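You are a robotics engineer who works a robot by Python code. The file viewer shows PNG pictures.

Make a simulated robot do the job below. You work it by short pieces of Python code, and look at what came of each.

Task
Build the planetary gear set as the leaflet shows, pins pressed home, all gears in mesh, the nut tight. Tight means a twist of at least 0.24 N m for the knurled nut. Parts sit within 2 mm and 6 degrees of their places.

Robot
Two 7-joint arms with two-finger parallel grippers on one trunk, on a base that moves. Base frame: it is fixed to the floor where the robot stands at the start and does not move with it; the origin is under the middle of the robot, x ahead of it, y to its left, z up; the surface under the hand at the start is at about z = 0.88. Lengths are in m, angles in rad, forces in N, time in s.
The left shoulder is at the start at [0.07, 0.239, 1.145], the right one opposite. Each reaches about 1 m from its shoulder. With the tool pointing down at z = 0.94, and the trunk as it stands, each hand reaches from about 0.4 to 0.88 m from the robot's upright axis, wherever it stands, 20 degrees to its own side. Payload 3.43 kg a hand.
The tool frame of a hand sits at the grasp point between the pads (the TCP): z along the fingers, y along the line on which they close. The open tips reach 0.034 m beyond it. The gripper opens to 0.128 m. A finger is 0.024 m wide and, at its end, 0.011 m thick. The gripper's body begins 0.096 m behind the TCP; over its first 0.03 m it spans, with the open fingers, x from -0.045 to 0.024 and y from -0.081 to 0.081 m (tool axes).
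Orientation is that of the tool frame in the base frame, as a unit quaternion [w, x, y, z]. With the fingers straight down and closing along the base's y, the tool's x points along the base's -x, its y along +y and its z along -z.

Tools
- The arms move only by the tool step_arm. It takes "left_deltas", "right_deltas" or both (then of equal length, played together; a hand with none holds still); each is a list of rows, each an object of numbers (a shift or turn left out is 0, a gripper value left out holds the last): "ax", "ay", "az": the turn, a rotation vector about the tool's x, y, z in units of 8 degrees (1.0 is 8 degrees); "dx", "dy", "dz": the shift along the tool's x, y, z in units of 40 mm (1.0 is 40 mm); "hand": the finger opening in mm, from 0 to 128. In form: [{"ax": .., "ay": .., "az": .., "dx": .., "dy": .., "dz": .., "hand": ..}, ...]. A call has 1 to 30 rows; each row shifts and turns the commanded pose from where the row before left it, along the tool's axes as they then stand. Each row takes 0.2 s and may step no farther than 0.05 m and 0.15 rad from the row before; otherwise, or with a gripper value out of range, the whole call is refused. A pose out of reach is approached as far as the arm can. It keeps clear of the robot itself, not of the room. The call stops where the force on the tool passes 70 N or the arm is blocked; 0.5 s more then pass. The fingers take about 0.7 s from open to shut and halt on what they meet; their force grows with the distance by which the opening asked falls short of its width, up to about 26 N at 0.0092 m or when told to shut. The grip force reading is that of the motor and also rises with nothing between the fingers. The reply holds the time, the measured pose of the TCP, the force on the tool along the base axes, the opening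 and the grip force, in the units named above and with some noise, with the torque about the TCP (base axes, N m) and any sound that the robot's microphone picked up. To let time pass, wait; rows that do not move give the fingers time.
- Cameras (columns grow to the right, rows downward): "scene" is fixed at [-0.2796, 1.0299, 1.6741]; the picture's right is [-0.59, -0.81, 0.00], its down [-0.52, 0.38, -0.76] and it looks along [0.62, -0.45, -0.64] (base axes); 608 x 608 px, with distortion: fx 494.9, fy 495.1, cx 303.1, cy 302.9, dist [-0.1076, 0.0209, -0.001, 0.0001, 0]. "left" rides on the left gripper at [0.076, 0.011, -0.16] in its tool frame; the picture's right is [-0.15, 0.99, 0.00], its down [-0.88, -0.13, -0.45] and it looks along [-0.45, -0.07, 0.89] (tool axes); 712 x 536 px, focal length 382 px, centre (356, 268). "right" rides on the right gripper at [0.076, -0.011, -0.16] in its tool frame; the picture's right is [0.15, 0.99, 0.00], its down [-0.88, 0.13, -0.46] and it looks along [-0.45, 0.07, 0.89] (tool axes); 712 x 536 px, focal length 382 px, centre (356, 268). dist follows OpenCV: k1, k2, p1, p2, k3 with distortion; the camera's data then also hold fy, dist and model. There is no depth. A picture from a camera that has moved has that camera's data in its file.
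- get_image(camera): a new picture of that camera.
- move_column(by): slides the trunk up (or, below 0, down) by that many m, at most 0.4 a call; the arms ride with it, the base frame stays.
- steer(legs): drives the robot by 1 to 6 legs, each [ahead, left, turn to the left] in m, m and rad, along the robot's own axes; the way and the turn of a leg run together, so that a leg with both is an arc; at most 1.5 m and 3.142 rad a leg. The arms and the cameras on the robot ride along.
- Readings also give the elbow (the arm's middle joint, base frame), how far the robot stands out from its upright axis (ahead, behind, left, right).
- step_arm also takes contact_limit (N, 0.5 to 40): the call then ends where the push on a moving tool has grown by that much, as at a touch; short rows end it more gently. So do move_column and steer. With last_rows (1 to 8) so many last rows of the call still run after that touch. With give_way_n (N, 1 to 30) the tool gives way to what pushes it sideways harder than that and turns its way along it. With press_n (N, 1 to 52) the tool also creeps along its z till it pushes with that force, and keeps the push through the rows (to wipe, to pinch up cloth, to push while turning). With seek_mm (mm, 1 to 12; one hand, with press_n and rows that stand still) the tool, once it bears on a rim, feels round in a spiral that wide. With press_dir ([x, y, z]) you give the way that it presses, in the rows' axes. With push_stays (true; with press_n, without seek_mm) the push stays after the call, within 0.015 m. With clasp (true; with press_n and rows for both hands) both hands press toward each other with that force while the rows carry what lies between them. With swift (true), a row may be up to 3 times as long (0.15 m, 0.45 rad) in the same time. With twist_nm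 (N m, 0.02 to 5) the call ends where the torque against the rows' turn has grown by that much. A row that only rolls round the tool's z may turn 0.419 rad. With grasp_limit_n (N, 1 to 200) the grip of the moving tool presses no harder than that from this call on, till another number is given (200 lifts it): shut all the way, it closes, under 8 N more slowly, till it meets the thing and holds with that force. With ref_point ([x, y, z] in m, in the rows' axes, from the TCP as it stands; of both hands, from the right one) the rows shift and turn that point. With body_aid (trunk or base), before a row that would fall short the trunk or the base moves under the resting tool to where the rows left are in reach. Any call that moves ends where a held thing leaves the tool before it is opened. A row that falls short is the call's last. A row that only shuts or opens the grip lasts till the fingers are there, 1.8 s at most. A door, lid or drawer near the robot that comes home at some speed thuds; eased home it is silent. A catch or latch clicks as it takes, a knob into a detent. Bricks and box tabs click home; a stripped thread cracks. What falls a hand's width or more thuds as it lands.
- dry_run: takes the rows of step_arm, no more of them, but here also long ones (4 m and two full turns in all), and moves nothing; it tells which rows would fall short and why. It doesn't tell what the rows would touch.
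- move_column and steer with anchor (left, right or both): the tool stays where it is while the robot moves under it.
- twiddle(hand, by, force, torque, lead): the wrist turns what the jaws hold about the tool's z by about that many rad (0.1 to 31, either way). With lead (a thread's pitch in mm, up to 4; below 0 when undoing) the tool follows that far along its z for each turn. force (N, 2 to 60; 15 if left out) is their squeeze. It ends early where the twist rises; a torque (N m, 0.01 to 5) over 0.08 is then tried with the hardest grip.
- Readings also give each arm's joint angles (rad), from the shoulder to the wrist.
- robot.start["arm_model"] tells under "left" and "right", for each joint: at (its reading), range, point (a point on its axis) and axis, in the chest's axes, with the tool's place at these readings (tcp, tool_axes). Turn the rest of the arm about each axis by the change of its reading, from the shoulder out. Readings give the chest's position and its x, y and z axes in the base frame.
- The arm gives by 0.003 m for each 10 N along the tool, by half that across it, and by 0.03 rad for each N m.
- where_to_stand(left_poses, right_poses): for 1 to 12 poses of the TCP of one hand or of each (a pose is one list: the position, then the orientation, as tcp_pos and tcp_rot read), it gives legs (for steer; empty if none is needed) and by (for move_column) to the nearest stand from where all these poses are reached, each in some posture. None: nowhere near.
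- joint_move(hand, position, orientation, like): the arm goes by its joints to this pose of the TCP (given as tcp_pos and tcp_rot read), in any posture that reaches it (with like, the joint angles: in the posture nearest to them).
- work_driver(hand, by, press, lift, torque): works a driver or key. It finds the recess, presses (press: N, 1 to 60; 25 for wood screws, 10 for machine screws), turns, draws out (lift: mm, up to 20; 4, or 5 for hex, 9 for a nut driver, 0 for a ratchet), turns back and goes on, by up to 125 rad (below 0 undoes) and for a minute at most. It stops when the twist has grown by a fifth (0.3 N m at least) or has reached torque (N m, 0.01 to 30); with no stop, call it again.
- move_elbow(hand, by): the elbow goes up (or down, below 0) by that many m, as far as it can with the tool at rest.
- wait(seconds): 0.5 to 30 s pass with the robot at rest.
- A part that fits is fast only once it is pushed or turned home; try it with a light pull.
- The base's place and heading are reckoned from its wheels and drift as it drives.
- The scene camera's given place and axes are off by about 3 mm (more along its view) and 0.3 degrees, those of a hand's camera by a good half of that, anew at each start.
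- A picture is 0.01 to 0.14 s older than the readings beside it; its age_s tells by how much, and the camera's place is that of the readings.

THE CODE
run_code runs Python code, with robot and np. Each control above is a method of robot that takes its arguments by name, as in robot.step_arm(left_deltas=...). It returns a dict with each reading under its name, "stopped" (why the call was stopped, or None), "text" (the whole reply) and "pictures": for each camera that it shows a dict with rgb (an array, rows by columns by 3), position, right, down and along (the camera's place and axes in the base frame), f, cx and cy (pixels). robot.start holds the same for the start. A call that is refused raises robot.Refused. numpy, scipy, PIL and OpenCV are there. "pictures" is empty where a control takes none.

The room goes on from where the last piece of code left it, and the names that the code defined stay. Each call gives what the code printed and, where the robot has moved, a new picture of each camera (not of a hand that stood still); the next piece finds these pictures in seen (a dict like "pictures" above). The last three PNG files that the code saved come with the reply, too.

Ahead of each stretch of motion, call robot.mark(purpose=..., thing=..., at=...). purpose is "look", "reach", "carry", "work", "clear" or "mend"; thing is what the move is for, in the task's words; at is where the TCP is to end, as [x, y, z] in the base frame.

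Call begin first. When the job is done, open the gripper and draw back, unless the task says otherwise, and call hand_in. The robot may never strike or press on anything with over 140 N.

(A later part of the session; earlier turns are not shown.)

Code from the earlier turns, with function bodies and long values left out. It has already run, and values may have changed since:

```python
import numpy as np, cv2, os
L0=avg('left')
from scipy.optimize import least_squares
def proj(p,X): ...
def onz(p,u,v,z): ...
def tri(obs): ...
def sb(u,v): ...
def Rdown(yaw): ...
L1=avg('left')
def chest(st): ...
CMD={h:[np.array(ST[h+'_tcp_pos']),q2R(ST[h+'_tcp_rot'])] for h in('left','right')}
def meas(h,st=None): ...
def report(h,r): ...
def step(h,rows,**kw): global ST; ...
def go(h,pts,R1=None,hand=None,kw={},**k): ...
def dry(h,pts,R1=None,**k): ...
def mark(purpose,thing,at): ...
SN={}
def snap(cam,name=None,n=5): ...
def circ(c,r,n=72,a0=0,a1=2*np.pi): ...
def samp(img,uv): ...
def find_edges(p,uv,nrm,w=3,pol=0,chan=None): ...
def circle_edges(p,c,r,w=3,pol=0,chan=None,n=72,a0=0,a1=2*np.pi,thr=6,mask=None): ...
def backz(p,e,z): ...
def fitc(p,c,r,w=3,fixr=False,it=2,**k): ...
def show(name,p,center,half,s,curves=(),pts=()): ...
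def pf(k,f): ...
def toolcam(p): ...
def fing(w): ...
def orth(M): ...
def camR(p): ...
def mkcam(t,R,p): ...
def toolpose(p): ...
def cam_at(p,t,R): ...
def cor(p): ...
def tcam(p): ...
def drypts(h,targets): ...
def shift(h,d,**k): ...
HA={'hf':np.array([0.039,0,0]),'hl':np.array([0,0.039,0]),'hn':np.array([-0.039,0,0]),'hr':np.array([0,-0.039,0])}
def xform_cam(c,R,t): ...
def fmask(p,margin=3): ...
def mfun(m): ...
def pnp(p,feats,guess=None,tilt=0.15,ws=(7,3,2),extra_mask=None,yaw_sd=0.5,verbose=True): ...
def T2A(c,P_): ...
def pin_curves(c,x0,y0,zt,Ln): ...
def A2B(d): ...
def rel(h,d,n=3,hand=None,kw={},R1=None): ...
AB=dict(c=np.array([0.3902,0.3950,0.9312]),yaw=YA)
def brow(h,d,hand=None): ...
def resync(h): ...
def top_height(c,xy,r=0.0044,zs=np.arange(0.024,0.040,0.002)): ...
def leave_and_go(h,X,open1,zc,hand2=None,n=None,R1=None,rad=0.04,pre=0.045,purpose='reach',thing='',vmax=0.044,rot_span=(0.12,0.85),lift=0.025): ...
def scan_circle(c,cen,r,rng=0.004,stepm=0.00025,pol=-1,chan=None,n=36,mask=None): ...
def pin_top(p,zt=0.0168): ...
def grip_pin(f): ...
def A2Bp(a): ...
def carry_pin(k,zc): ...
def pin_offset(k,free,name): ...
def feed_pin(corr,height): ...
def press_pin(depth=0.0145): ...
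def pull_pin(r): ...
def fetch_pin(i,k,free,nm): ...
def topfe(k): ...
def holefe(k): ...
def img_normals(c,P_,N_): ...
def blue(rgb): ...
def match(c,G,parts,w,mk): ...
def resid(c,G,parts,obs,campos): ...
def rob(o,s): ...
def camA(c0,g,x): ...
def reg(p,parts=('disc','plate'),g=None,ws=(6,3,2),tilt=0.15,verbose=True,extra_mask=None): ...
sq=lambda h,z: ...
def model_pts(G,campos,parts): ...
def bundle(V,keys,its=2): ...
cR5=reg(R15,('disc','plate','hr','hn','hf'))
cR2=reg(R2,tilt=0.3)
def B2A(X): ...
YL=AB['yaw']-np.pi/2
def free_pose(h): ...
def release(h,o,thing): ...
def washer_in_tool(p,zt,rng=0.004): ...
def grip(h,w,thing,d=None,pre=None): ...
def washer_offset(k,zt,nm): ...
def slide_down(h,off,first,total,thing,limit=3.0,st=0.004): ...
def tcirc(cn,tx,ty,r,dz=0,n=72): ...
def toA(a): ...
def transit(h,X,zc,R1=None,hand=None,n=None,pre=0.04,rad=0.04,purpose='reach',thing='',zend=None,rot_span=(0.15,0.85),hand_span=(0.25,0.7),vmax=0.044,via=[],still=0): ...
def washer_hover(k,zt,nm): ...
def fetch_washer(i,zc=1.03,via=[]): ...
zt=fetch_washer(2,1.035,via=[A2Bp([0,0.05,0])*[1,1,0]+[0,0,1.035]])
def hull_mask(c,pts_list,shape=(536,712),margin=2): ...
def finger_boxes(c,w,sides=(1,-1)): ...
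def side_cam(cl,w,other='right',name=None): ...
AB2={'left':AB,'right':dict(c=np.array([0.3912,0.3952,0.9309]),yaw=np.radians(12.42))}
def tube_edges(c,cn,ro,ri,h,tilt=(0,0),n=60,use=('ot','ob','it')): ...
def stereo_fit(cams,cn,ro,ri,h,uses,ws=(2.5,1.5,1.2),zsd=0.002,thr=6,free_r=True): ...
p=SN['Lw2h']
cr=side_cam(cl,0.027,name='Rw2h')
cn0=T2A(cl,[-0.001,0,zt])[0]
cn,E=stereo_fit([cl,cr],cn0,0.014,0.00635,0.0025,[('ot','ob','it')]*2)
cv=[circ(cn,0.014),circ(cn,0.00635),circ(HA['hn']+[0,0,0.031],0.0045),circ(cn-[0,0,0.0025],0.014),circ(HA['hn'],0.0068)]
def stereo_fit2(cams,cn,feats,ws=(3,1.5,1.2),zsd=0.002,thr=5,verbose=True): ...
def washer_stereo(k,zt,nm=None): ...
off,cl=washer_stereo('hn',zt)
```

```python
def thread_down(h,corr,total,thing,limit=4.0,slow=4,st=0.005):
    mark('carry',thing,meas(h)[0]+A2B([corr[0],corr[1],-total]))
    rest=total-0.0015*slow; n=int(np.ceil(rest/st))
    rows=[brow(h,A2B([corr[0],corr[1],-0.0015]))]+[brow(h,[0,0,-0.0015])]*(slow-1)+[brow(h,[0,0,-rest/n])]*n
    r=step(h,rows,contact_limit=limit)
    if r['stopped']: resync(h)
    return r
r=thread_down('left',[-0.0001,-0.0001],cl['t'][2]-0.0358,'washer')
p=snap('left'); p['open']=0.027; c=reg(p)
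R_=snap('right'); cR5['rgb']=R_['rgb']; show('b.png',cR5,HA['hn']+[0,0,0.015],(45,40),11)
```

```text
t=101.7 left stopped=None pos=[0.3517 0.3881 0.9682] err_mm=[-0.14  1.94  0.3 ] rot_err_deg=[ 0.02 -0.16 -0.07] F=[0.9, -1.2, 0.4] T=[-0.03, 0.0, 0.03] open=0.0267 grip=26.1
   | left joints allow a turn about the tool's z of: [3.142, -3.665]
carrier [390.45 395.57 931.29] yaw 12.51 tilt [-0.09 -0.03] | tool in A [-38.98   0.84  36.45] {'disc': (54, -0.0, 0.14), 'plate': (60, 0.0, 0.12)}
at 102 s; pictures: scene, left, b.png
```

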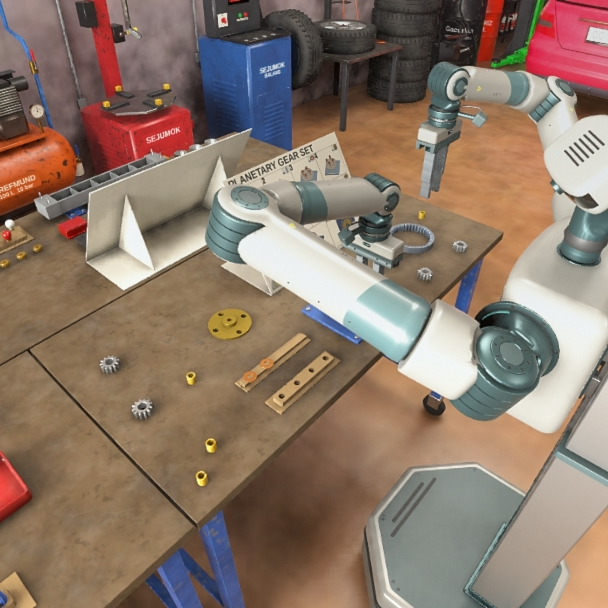

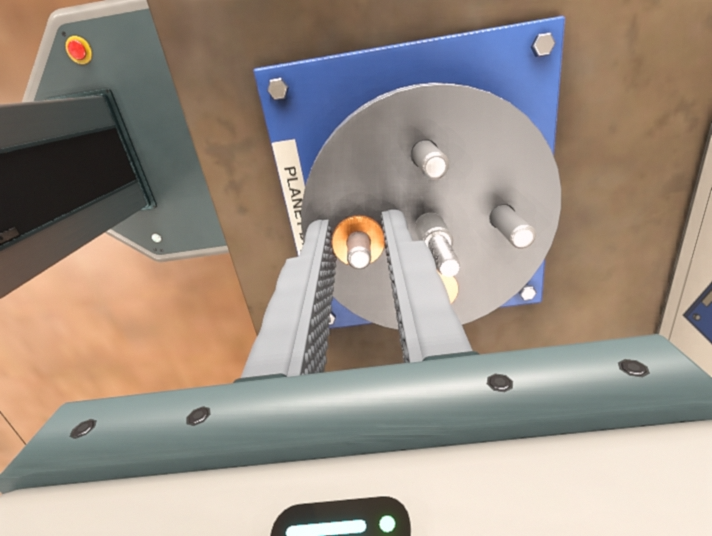

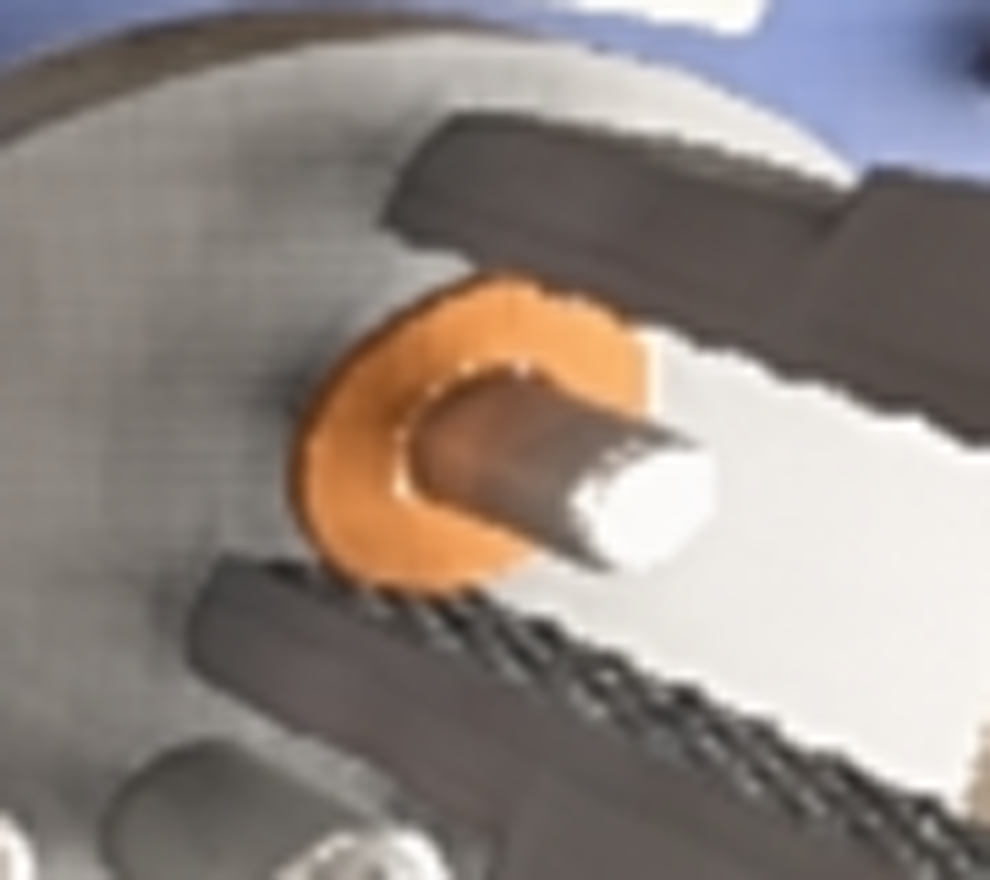

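```python
PB=np.array([0.0002,-0.0002,0])   # where the pins' tops are seen, against the model
def washer_carry(k,zt):
    X=A2Bp(HA[k]+[0,0,0.031+0.007+zt+0.002])
    transit('left',X,0.99,R1=Rdown(YL),n=12,purpose='carry',thing='washer',zend=1.02,via=[A2Bp([HA[k][0]*0.7,0.095+HA[k][1]*0.5,0.0])*[1,1,0]+[0,0,1.02]],rad=0.035,still=1)
def washer_centre(k,zt):
    off,cl=washer_stereo(k,zt); res=np.array([0.0005,0.0006,0])
    for i in range(3):
        e=off-PB+res; res=res*0
        if i>0 and abs(e[0])<0.0006 and abs(e[1])<0.0004: return e,cl
        dz=max(0.0006,off[2]-0.002) if i==0 else min(0.001,max(0.0,off[2]-0.0008))
        step('left',[brow('left',A2B([-e[0],-e[1],-dz/2])),brow('left',[0,0,-dz/2]),dict(dz=0)])
        off,cl=washer_stereo(k,zt)
    return off-PB,cl
release('left',31.5,'washer')
zt=fetch_washer(3,1.04)
washer_carry('hf',zt)
e,cl=washer_centre('hf',zt); print(e)
```

```text
t=102.6 left stopped=None pos=[0.3529 0.3872 0.9675] err_mm=[ 1.06  1.04 -0.4 ] rot_err_deg=[ 0.09 -0.07  0.  ] F=[-0.7, 0.0, 0.6] T=[0.04, -0.01, 0.03] open=0.0321 grip=0.0
   | left joints allow a turn about the tool's z of: [3.142, -3.665]
t=106.5 left stopped=None pos=[0.3499 0.6654 0.9206] err_mm=[-0.1 -1.6 -1.1] rot_err_deg=[-0.07 -0.09 -0.07] F=[0.4, 0.6, 0.2] T=[0.0, -0.03, -0.01] open=0.0379 grip=0.1
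   | left joints allow a turn about the tool's z of: [2.618, -3.316]
washer c=[ 0.32  1.88 27.2 ] d=12.66 n=72 rms=0.07
outer c=[ 0.37  1.89 27.2 ] d=27.89 n=71 rms=0.12
zt 0.027200921766349917 0.027940437779849198
t=107.1 left stopped=None pos=[0.3496 0.6654 0.9206] err_mm=[-0.4 -1.6 -1.1] rot_err_deg=[-0.02  0.16 -0.16] F=[0.4, 0.1, 1.0] T=[0.01, -0.02, -0.01] open=0.0269 grip=25.8
   | left joints allow a turn about the tool's z of: [2.618, -3.316]
t=111.0 left stopped=None pos=[0.4299 0.4056 0.9987] err_mm=[1.52 1.96 0.13] rot_err_deg=[ 0.07  0.09 -0.16] F=[0.2, 0.2, 0.5] T=[0.01, -0.01, -0.01] open=0.0269 grip=26.0
   | left joints allow a turn about the tool's z of: [2.967, -3.665]
carrier [391.74 394.56 929.88] yaw 12.44 tilt [-0.08  0.02] | tool in A [38.6   2.22 68.58] {'disc': (53, 0.0, 0.13), 'plate': (65, 0.01, 0.11)}
  fit [38.37  2.39 41.25] moved [-0.22 -0.2  -0.56 -0.15] [(43, -0.06, 0.19), (25, -0.05, 0.06), (16, 0.25, 0.32), (19, -0.04, 0.08), (15, 0.09, 0.09)]
off [-0.63  2.39  8.25]
t=111.9 left stopped=None pos=[0.4286 0.4022 0.9944] err_mm=[-0.79  1.6   2.08] rot_err_deg=[ 0.07  0.09 -0.16] F=[0.0, 0.7, 0.8] T=[-0.01, 0.02, 0.0] open=0.0269 grip=25.8
   | left joints allow a turn about the tool's z of: [2.967, -3.665]
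carrier [389.71 394.45 930.83] yaw 12.5 tilt [-0.11  0.04] | tool in A [39.41 -1.49 62.36] {'disc': (54, 0.0, 0.12), 'plate': (66, 0.01, 0.11)}
  fit [39.18 -1.35 34.99] moved [-0.19 -0.23 -0.6  -0.15] [(42, -0.04, 0.21), (25, -0.04, 0.08), (15, 0.07, 0.16), (19, -0.04, 0.07), (16, 0.13, 0.13)]
off [ 0.18 -1.35  1.99]
t=112.5 left stopped=None pos=[0.4298 0.4017 0.9921] err_mm=[ 0.64 -0.03  0.78] rot_err_deg=[ 0.07  0.09 -0.16] F=[-1.0, 0.5, -0.8] T=[0.03, 0.03, 0.03] open=0.0269 grip=25.7
   | left joints allow a turn about the tool's z of: [2.967, -3.665]
carrier [390.4  394.57 930.67] yaw 12.44 tilt [-0.06  0.04] | tool in A [39.09 -0.85 61.33] {'disc': (54, -0.0, 0.13), 'plate': (65, 0.0, 0.12)}
  fit [38.87 -0.67 34.  ] moved [-0.19 -0.2  -0.55 -0.14] [(42, -0.04, 0.22), (25, -0.05, 0.08), (15, 0.21, 0.21), (19, 0.06, 0.06), (15, 0.2, 0.2)]
off [-0.13 -0.67  1.  ]
t=113.2 left stopped=None pos=[0.4291 0.4039 0.9927] err_mm=[-0.28  1.64  1.59] rot_err_deg=[ 0.07  0.09 -0.16] F=[0.6, 0.3, -0.3] T=[-0.02, 0.02, -0.04] open=0.0269 grip=25.8
   | left joints allow a turn about the tool's z of: [2.967, -3.665]
carrier [390.12 394.55 931.41] yaw 12.48 tilt [-0.08  0.04] | tool in A [39.82  0.31 60.27] {'disc': (50, -0.02, 0.15), 'plate': (65, -0.0, 0.1)}
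  fit [39.62  0.48 32.96] moved [ 0.23 -0.2  -0.55 -0.13] [(40, -0.04, 0.22), (25, -0.05, 0.16), (15, 0.21, 0.21), (19, 0.05, 0.16), (15, 0.21, 0.21)]
off [ 0.62  0.48 -0.04]
[ 0.0004  0.0007 -0.    ]
at 113 s; pictures: scene, left, a.png, b.png
```

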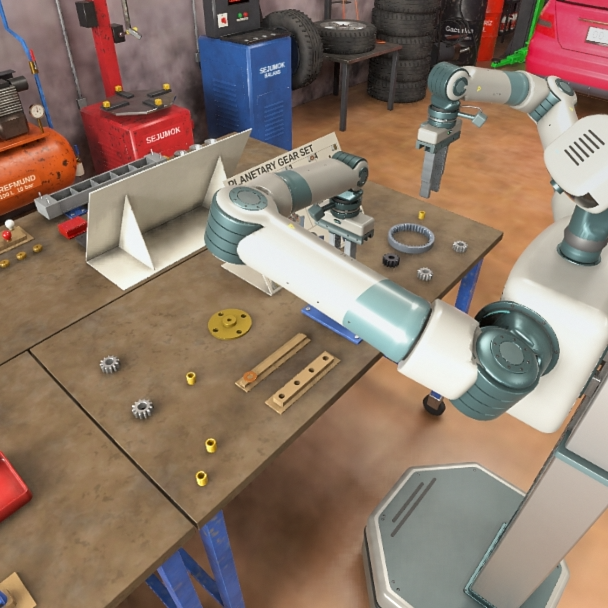

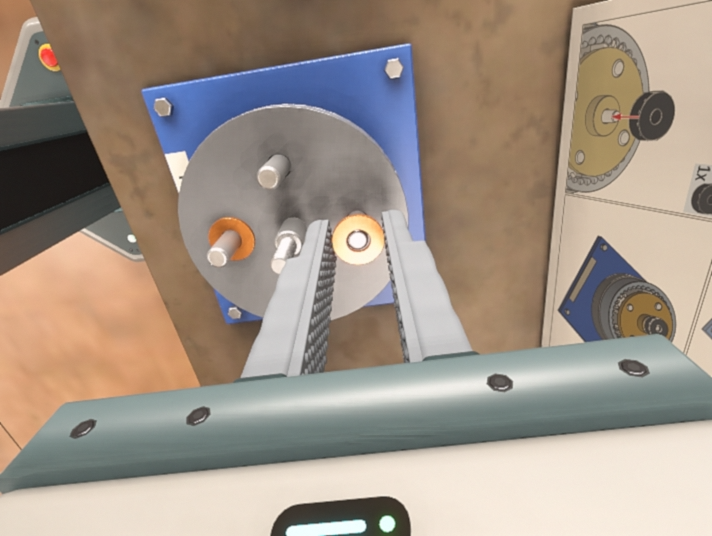

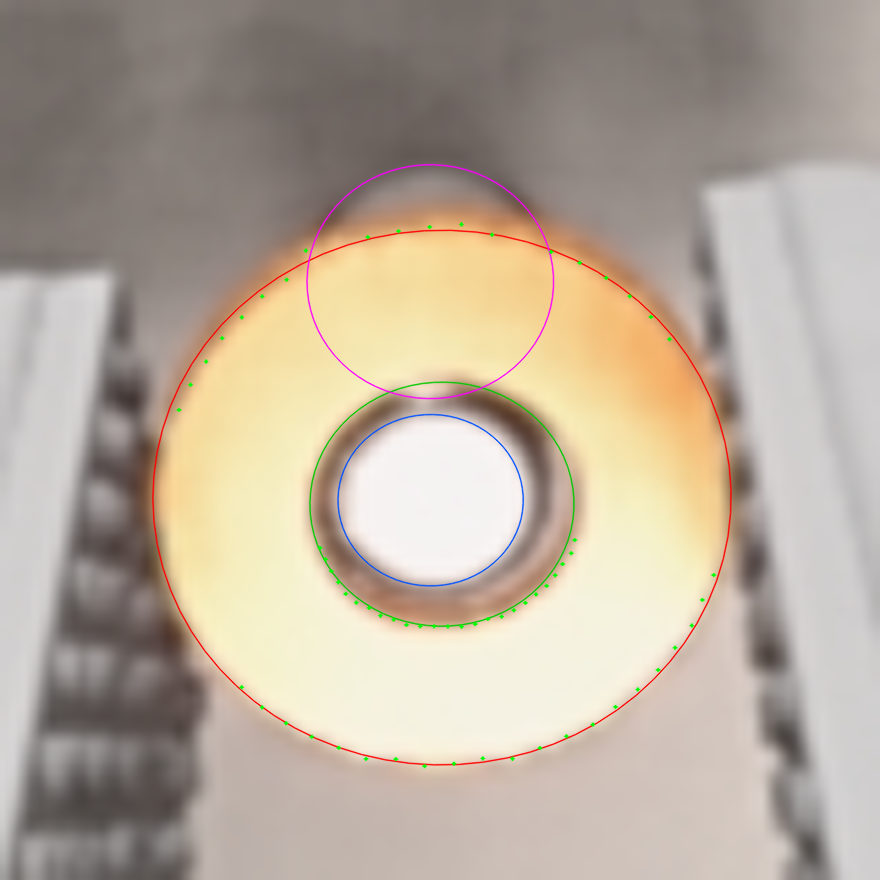

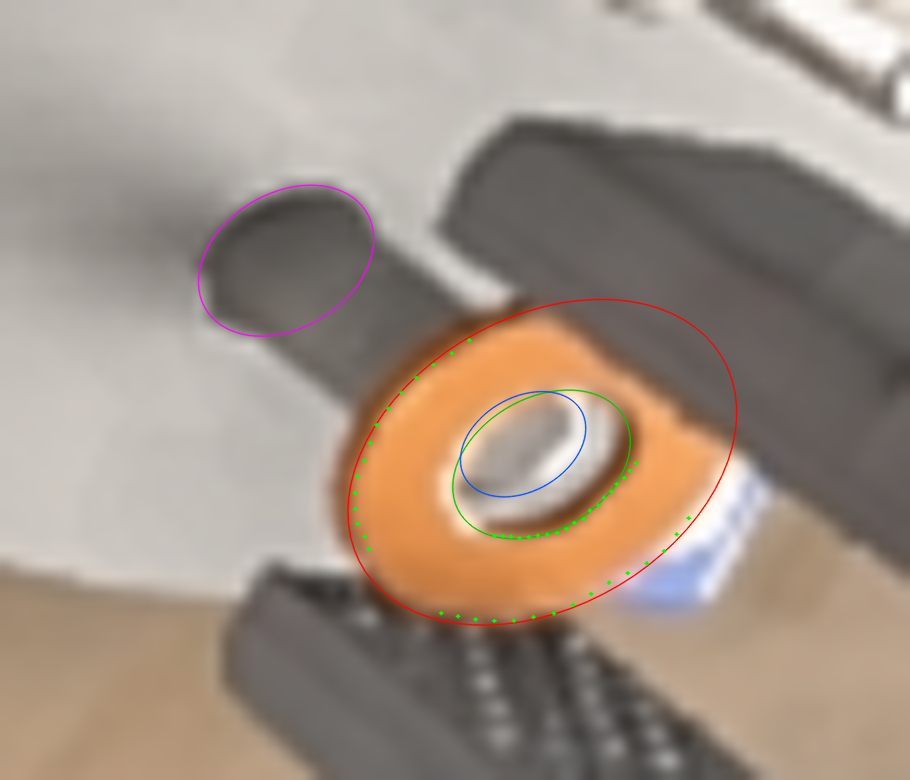

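```python
r=thread_down('left',[-0.00035,-0.0005],cl['t'][2]-0.0358,'washer')
p=snap('left'); p['open']=0.027; c=reg(p)
R_=snap('right'); cR5['rgb']=R_['rgb']; show('b.png',cR5,HA['hf']+[0,0,0.015],(45,40),11)
```

```text
t=115.4 left stopped=None pos=[0.4292 0.4025 0.9687] err_mm=[0.06 0.81 2.06] rot_err_deg=[ 0.07  0.09 -0.16] F=[0.2, 0.1, -0.2] T=[0.03, -0.03, 0.04] open=0.0269 grip=26.0
   | left joints allow a turn about the tool's z of: [2.967, -3.665]
carrier [390.42 394.08 931.18] yaw 12.45 tilt [-0.1   0.05] | tool in A [39.18 -0.75 36.79] {'disc': (50, 0.0, 0.24), 'plate': (62, -0.0, 0.12)}
at 115 s; pictures: scene, left, b.png
```

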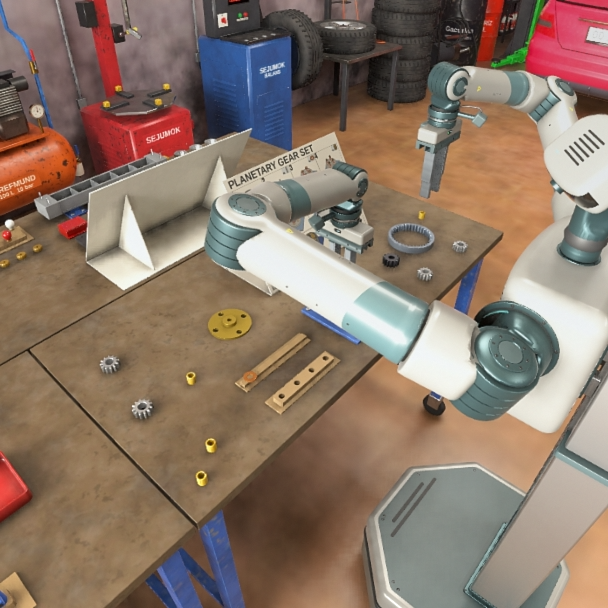

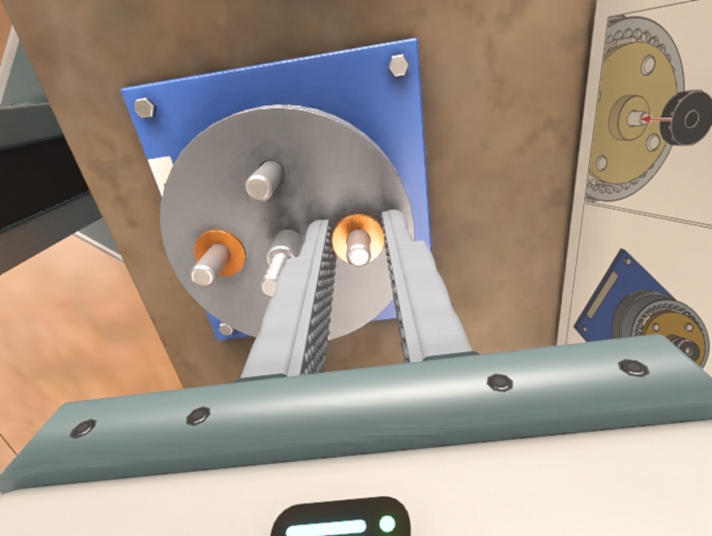

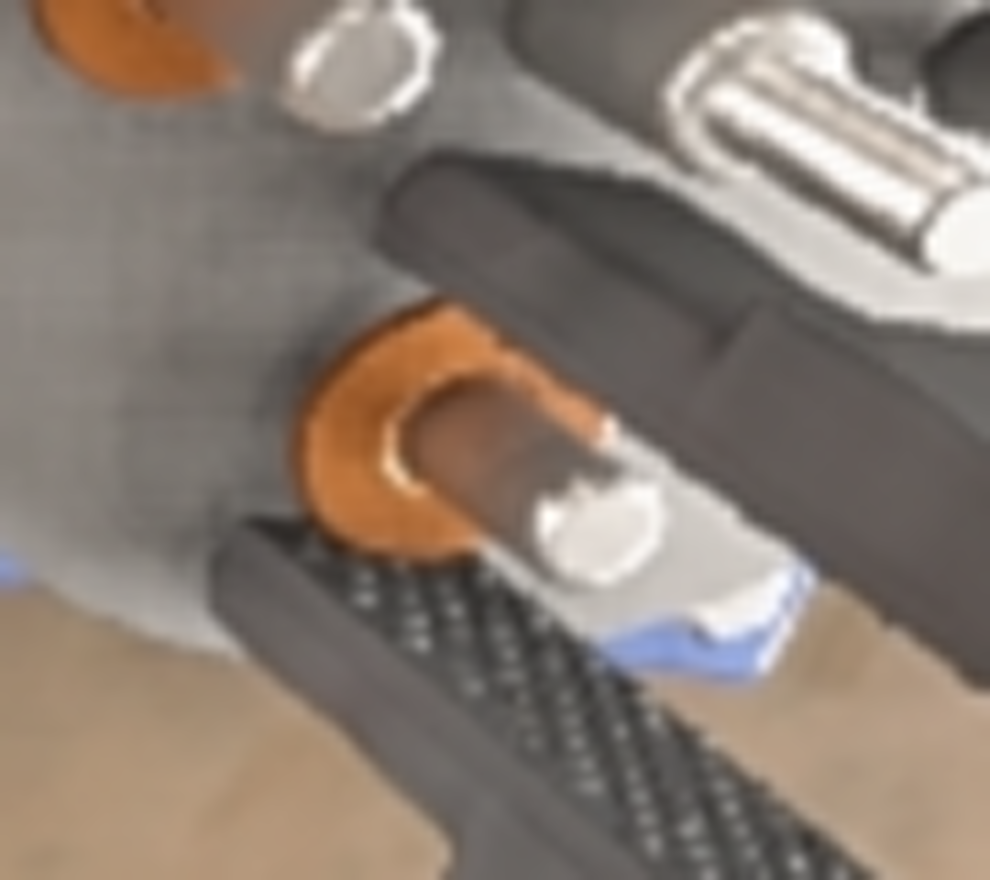

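```python
def centre(h,measure,tol=(0.0008,0.0007),top=0.002,res=(0.0003,0.0,0)):
    """one slanting step to `top` above the seat, a second only if needed; returns the correction left"""
    off,cl=measure(); res=np.array(res)
    for i in range(3):
        e=off+res; res=res*0
        if i>0 and abs(e[0])<tol[0] and abs(e[1])<tol[1]: break
        dz=max(0.0006,off[2]-top) if i==0 else min(0.001,max(0.0,off[2]-0.0008)); g=1 if i==0 else 0.8
        step(h,[brow(h,A2B([-g*e[0],-g*e[1],-dz/2])),brow(h,[0,0,-dz/2]),dict(dz=0)])
        off,cl=measure()
    return -0.7*off,cl
release('left',31.5,'washer')
zt=fetch_washer(4,1.04)
washer_carry('hl',zt)
def m_():
    o,c=washer_stereo('hl',zt); return o-PB,c
corr,cl=centre('left',m_); print(corr)
```

```text
t=116.3 left stopped=None pos=[0.4294 0.4028 0.9686] err_mm=[0.26 1.11 1.96] rot_err_deg=[ 0.07  0.09 -0.16] F=[-0.4, -0.2, 0.2] T=[-0.01, 0.03, -0.03] open=0.0322 grip=0.1
   | left joints allow a turn about the tool's z of: [2.967, -3.665]
t=120.5 left stopped=None pos=[0.3379 0.7157 0.9187] err_mm=[-1.9  0.2 -3. ] rot_err_deg=[0.07 0.09 0.  ] F=[0.2, -0.6, 0.2] T=[-0.01, -0.01, 0.0] open=0.0377 grip=0.0
   | left joints allow a turn about the tool's z of: [2.443, -3.491]
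washer c=[-0.24  2.1  25.38] d=12.72 n=72 rms=0.10
outer c=[-0.23  2.12 25.38] d=27.88 n=72 rms=0.11
zt 0.025380766398354404 0.026171225389540725
t=121.1 left stopped=None pos=[0.3384 0.7153 0.9187] err_mm=[-1.4 -0.2 -3. ] rot_err_deg=[0.07 0.09 0.  ] F=[-0.9, 0.5, -0.3] T=[0.0, -0.01, -0.01] open=0.0272 grip=26.2
   | left joints allow a turn about the tool's z of: [2.443, -3.491]
t=124.9 left stopped=None pos=[0.3813 0.4355 0.9972] err_mm=[-0.56  2.22  0.42] rot_err_deg=[0.07 0.09 0.  ] F=[-0.3, -0.3, -0.6] T=[0.0, 0.01, 0.01] open=0.0272 grip=26.6
   | left joints allow a turn about the tool's z of: [3.142, -3.665]
carrier [390.61 395.38 930.97] yaw 12.52 tilt [-0.03  0.  ] | tool in A [-0.06 40.78 65.78] {'disc': (54, -0.0, 0.12), 'plate': (65, -0.0, 0.0)}
  fit [-0.35 40.56 40.56] moved [-0.26  0.25 -0.24 -0.07] [(42, -0.03, 0.3), (25, 0.07, 0.18), (18, 0.14, 0.14), (25, 0.09, 0.22), (18, 0.97, 0.97)]
off [-0.35  1.56  7.56]
t=125.7 left stopped=None pos=[0.3819 0.4333 0.9939] err_mm=[-0.58  1.69  2.68] rot_err_deg=[0.07 0.09 0.  ] F=[0.3, 0.1, -0.1] T=[-0.03, -0.01, 0.01] open=0.0272 grip=25.7
   | left joints allow a turn about the tool's z of: [2.967, -3.491]
carrier [390.67 395.05 931.24] yaw 12.56 tilt [-0.04 -0.  ] | tool in A [ 0.24 38.3  61.08] {'disc': (55, 0.0, 0.12), 'plate': (65, -0.0, 0.11)}
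  fit [-0.07 38.08 35.85] moved [-0.26  0.24 -0.25 -0.07] [(41, -0.04, 0.27), (25, 0.08, 0.2), (18, 0.25, 0.25), (25, 0.15, 0.22), (18, 0.7, 0.7)]
off [-0.07 -0.92  2.85]
t=126.6 left stopped=None pos=[0.3826 0.4332 0.9906] err_mm=[0.03 0.99 0.38] rot_err_deg=[0.07 0.09 0.  ] F=[-0.7, 0.4, -0.4] T=[-0.03, 0.02, -0.02] open=0.0272 grip=25.9
   | left joints allow a turn about the tool's z of: [2.967, -3.491]
carrier [390.03 395.3  931.37] yaw 12.58 tilt [-0.03 -0.  ] | tool in A [ 0.74 38.21 59.57] {'disc': (54, -0.02, 0.14), 'plate': (65, -0.01, 0.12)}
  fit [ 0.46 37.97 34.27] moved [ 0.16 -0.19 -0.32 -0.08] [(41, -0.07, 0.2), (25, 0.07, 0.19), (18, 0.13, 0.13), (25, 0.14, 0.23), (18, 0.49, 0.49)]
off [ 0.46 -1.03  1.27]
t=127.2 left stopped=None pos=[0.3822 0.4336 0.9908] err_mm=[-0.02  0.78  1.05] rot_err_deg=[0.07 0.09 0.  ] F=[-0.7, 0.4, -0.5] T=[0.02, 0.0, 0.0] open=0.0272 grip=25.9
   | left joints allow a turn about the tool's z of: [2.967, -3.491]
carrier [390.   395.36 931.45] yaw 12.55 tilt [-0.02  0.01] | tool in A [ 0.41 38.66 59.69] {'disc': (54, -0.0, 0.12), 'plate': (65, 0.01, 0.01)}
  fit [ 0.16 38.44 34.47] moved [ 0.17 -0.17 -0.24 -0.05] [(40, -0.03, 0.25), (25, 0.04, 0.16), (17, 0.16, 0.16), (25, 0.13, 0.23), (18, 0.1, 0.34)]
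off [ 0.16 -0.56  1.47]
[ 0.      0.0003 -0.001 ]
at 127 s; pictures: scene, left, a.png, b.png
```

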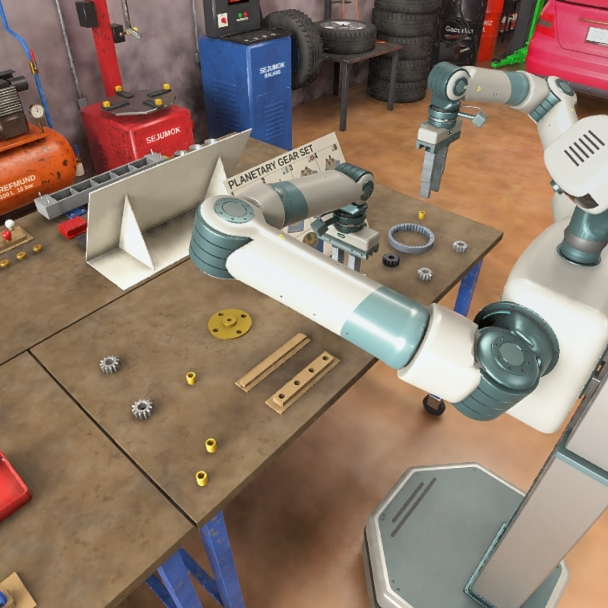

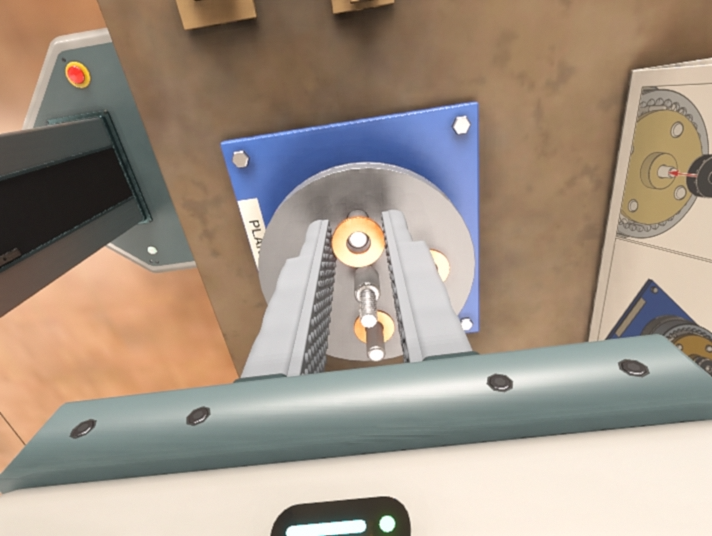

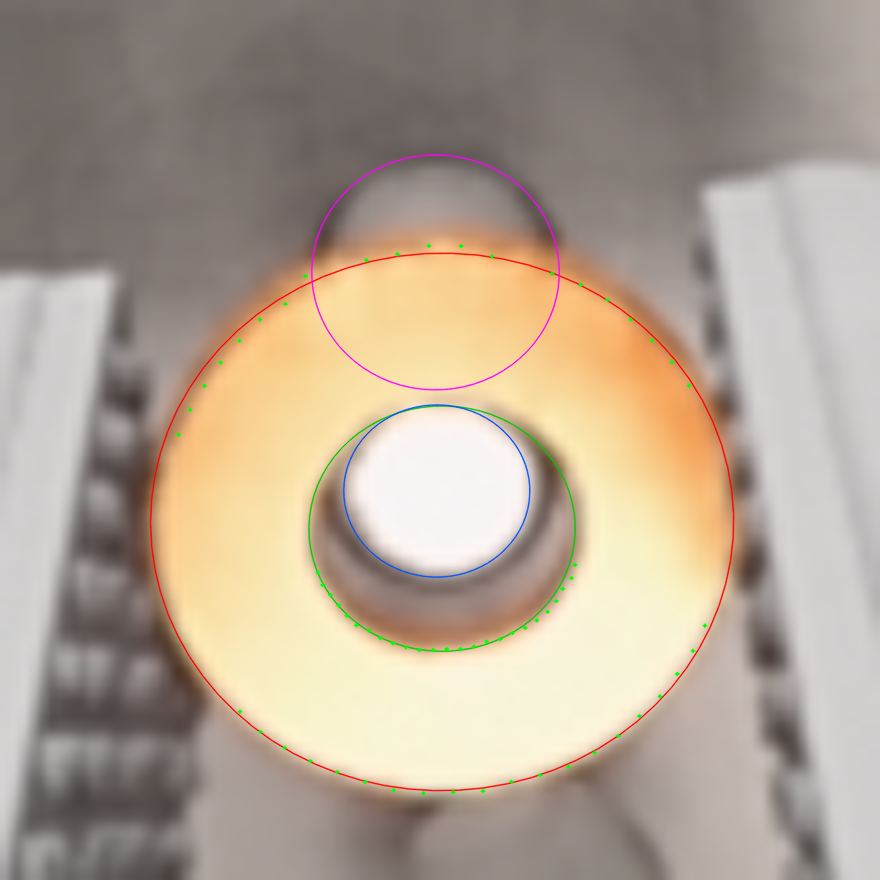

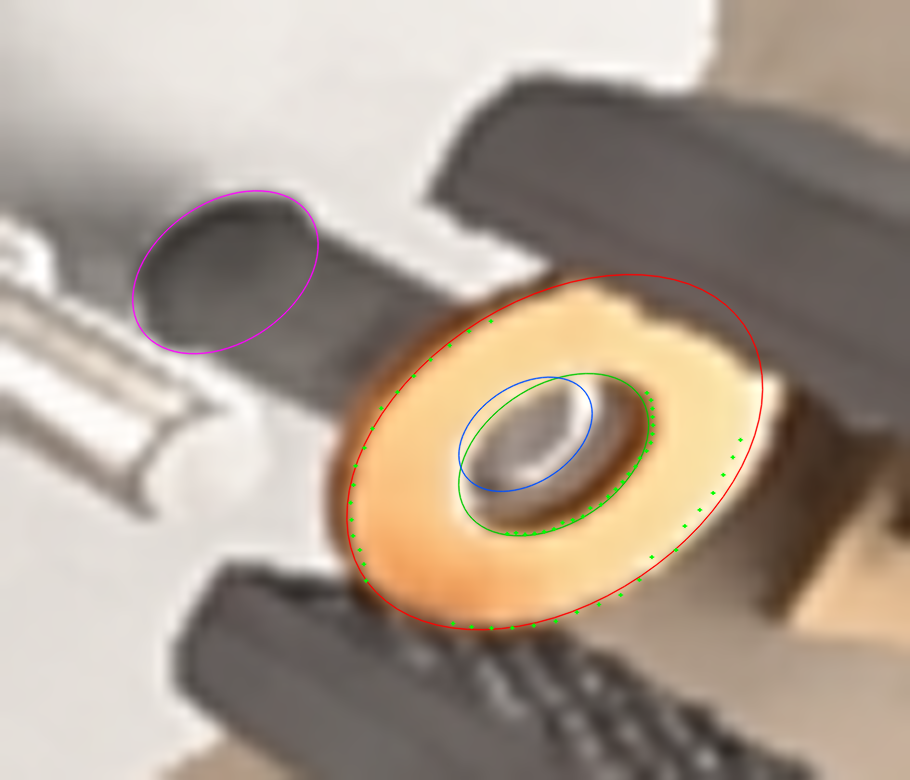

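```python
r=thread_down('left',[0.0,0.0005],cl['t'][2]-0.0358,'washer')
p=snap('left'); p['open']=0.027; c=reg(p)
R_=snap('right'); cR5['rgb']=R_['rgb']; show('b.png',cR5,[0,0,0.015],(75,70),7)
cL1=reg(L1,ws=(8,5,3,2),tilt=0.15); c1=cor(L1)
cv=[]
for k,(u,v) in {'b1':(306.5,243.3),'b2':(343.6,122),'b3':(384,80.5)}.items():
    X=onz(c1,u,v,0.901); f=fitc(c1,X,0.009,w=2); fi=fitc(c1,X,0.006,w=2,pol=1); pf(k,f); pf('  in',fi); cv+=[circ(f['c'],f['r']),circ(fi['c'],fi['r']),circ(fi['c']*[1,1,0]+[0,0,0.881],0.009)]
    ob={'b1':[sb(332,524),(cor(L0),620,52.8)],'b2':[sb(393,724)],'b3':[sb(364,822)]}[k]
    print(tri([(c1,*proj(c1,fi['c'])[0])]+ob))
show('a.png',c1,(345,160),(60,100),6,cv)
show('c.png',cR2,(138,235),(25,25),16)
```

```text
t=129.3 left stopped=None pos=[0.3817 0.4331 0.9666] err_mm=[-0.41 -0.21  0.74] rot_err_deg=[0.23 0.11 0.  ] F=[-0.2, 1.8, 0.5] T=[0.0, 0.0, -0.01] open=0.0272 grip=26.2
   | left joints allow a turn about the tool's z of: [2.967, -3.491]
carrier [389.76 394.68 931.88] yaw 12.52 tilt [-0.03 -0.  ] | tool in A [ 0.12 38.64 34.68] {'disc': (49, -0.03, 0.12), 'plate': (63, 0.0, 0.11)}
carrier [390.18 394.9  932.71] yaw 12.33 tilt [ 0.02 -0.05] | tool in A [-18.06 498.95 314.56] {'disc': (38, 0.12, 0.12), 'plate': (56, -0.13, 0.13)}
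b1 c=[407.71 816.5  901.  ] d=15.79 n=24 rms=0.21
  in c=[409.78 814.69 901.  ] d=11.19 n=72 rms=0.18
(array([0.4072, 0.8157, 0.9051]), [array([ 0.4, -0.5]), array([1.2, 0.2]), array([1.6, 1.7])])
b2 c=[242.29 859.52 901.  ] d=18.49 n=61 rms=0.17
  in c=[242.52 859.72 901.  ] d=11.28 n=72 rms=0.14
(array([0.2425, 0.8598, 0.9015]), [array([0., 0.]), array([0., 0.])])
b3 c=[192.76 905.25 901.  ] d=18.20 n=70 rms=0.16
  in c=[192.66 905.51 901.  ] d=11.27 n=72 rms=0.12
(array([0.1927, 0.9057, 0.901 ]), [array([0.2, 0.1]), array([0.1, 0. ])])
at 129 s; pictures: scene, left, b.png, a.png, c.png
```

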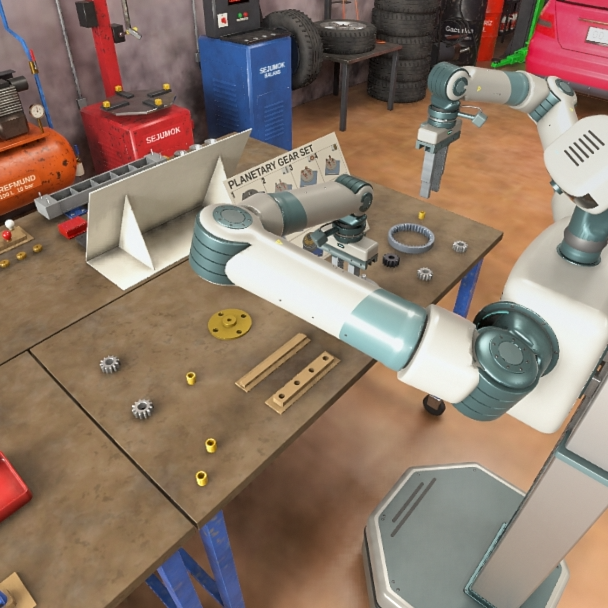

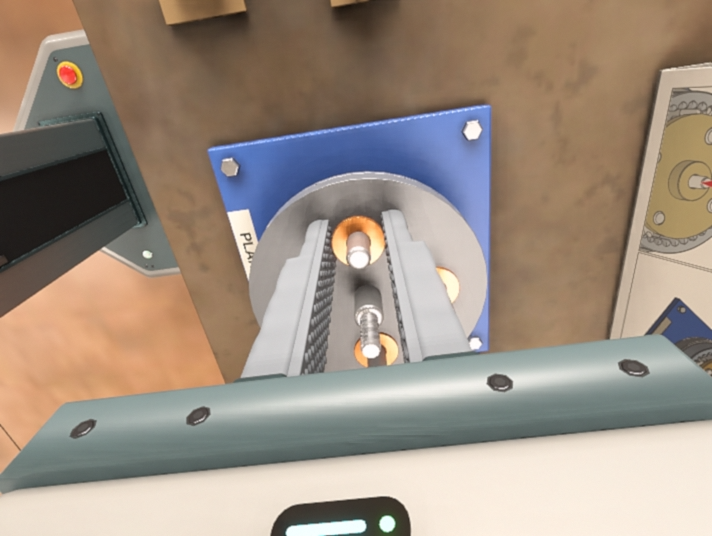

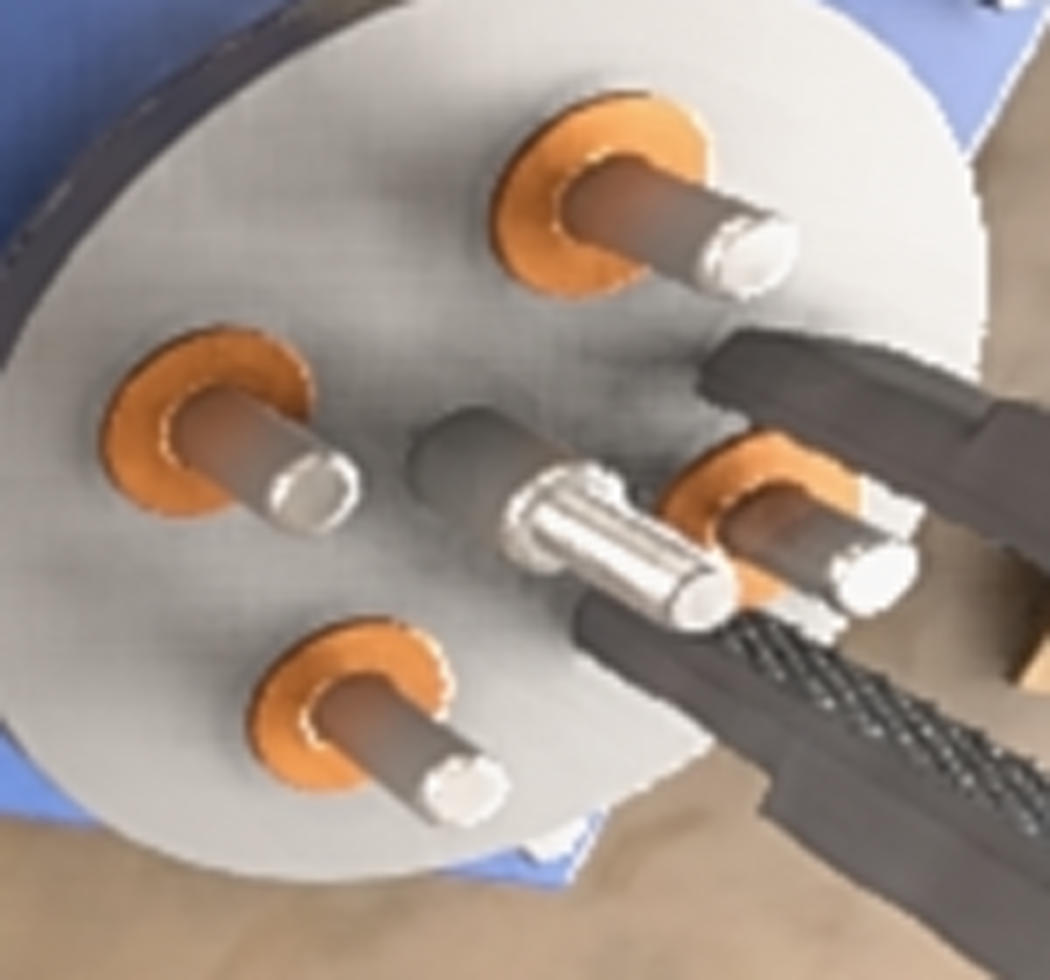

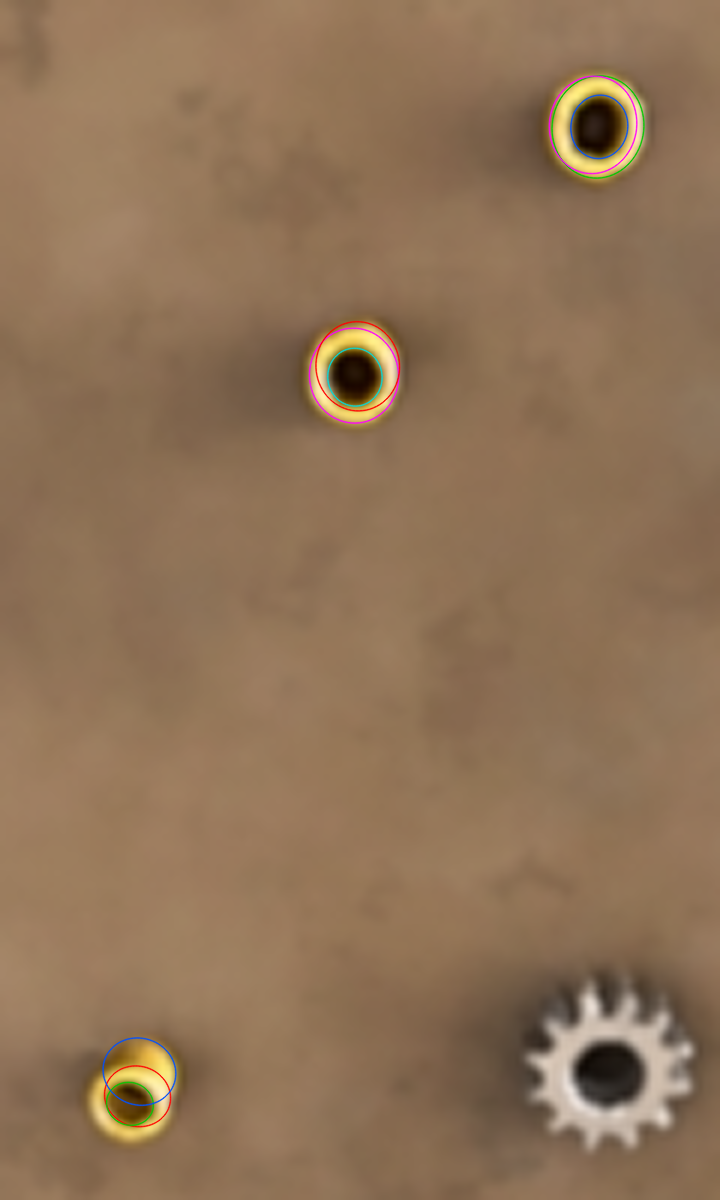

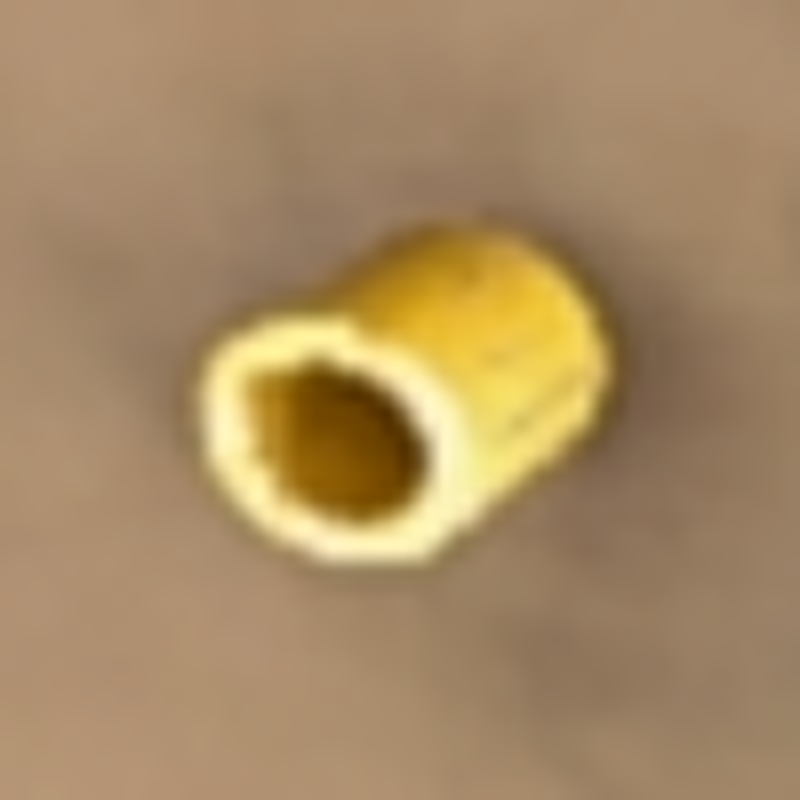

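```python
ZT=0.881
def tube_in_tool(p,zt,ro,ri,rng=0.006):
    tc=tcam(p); mk=mfun(fmask(p,1)); cc=scan_circle(tc,[0,0,zt],ri,rng=rng,stepm=0.0005,pol=1,mask=mk)
    f=fitc(tc,cc,ri,w=2,pol=1,mask=mk); fo=fitc(tc,f['c'],ro,w=2,pol=-1,mask=mk); pf('inner',f); pf('outer',fo); return f,fo,tc
release('left',32,'washer')
transit('left',[0.409,0.8155,0.922],1.03,R1=Rdown(YL),n=14,thing='bush',zend=0.985)
p=snap('left','Lb1g'); c=cor(p); zt=c['t'][2]-0.902; print(c['t'],zt)
f,fo,tc=tube_in_tool(p,zt,0.009,0.0062)
show('a.png',tc,(358,235),(60,50),9,[circ(f['c'],f['r']),circ(fo['c'],fo['r']),circ(f['c']+[0,0,0.021],0.009)])
```

```text
t=129.9 left stopped=None pos=[0.3821 0.4329 0.9667] err_mm=[-0.01 -0.41  0.84] rot_err_deg=[0.14 0.18 0.  ] F=[-0.4, 0.0, -0.3] T=[0.01, -0.05, -0.01] open=0.0318 grip=0.1
   | left joints allow a turn about the tool's z of: [2.967, -3.491]
t=134.2 left stopped=None pos=[0.4087 0.8167 0.9226] err_mm=[-0.3  1.2  0.6] rot_err_deg=[0.07 0.09 0.  ] F=[-0.3, 0.8, 0.1] T=[0.01, -0.03, -0.01] open=0.0318 grip=0.1
   | left joints allow a turn about the tool's z of: [2.094, -3.84]
[0.4081 0.8164 0.9214] 0.0193543989996241
inner c=[ 0.37  1.67 19.35] d=12.18 n=65 rms=0.13
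outer c=[ 0.48  1.53 19.35] d=17.62 n=68 rms=0.21
at 134 s; pictures: scene, left, a.png
```

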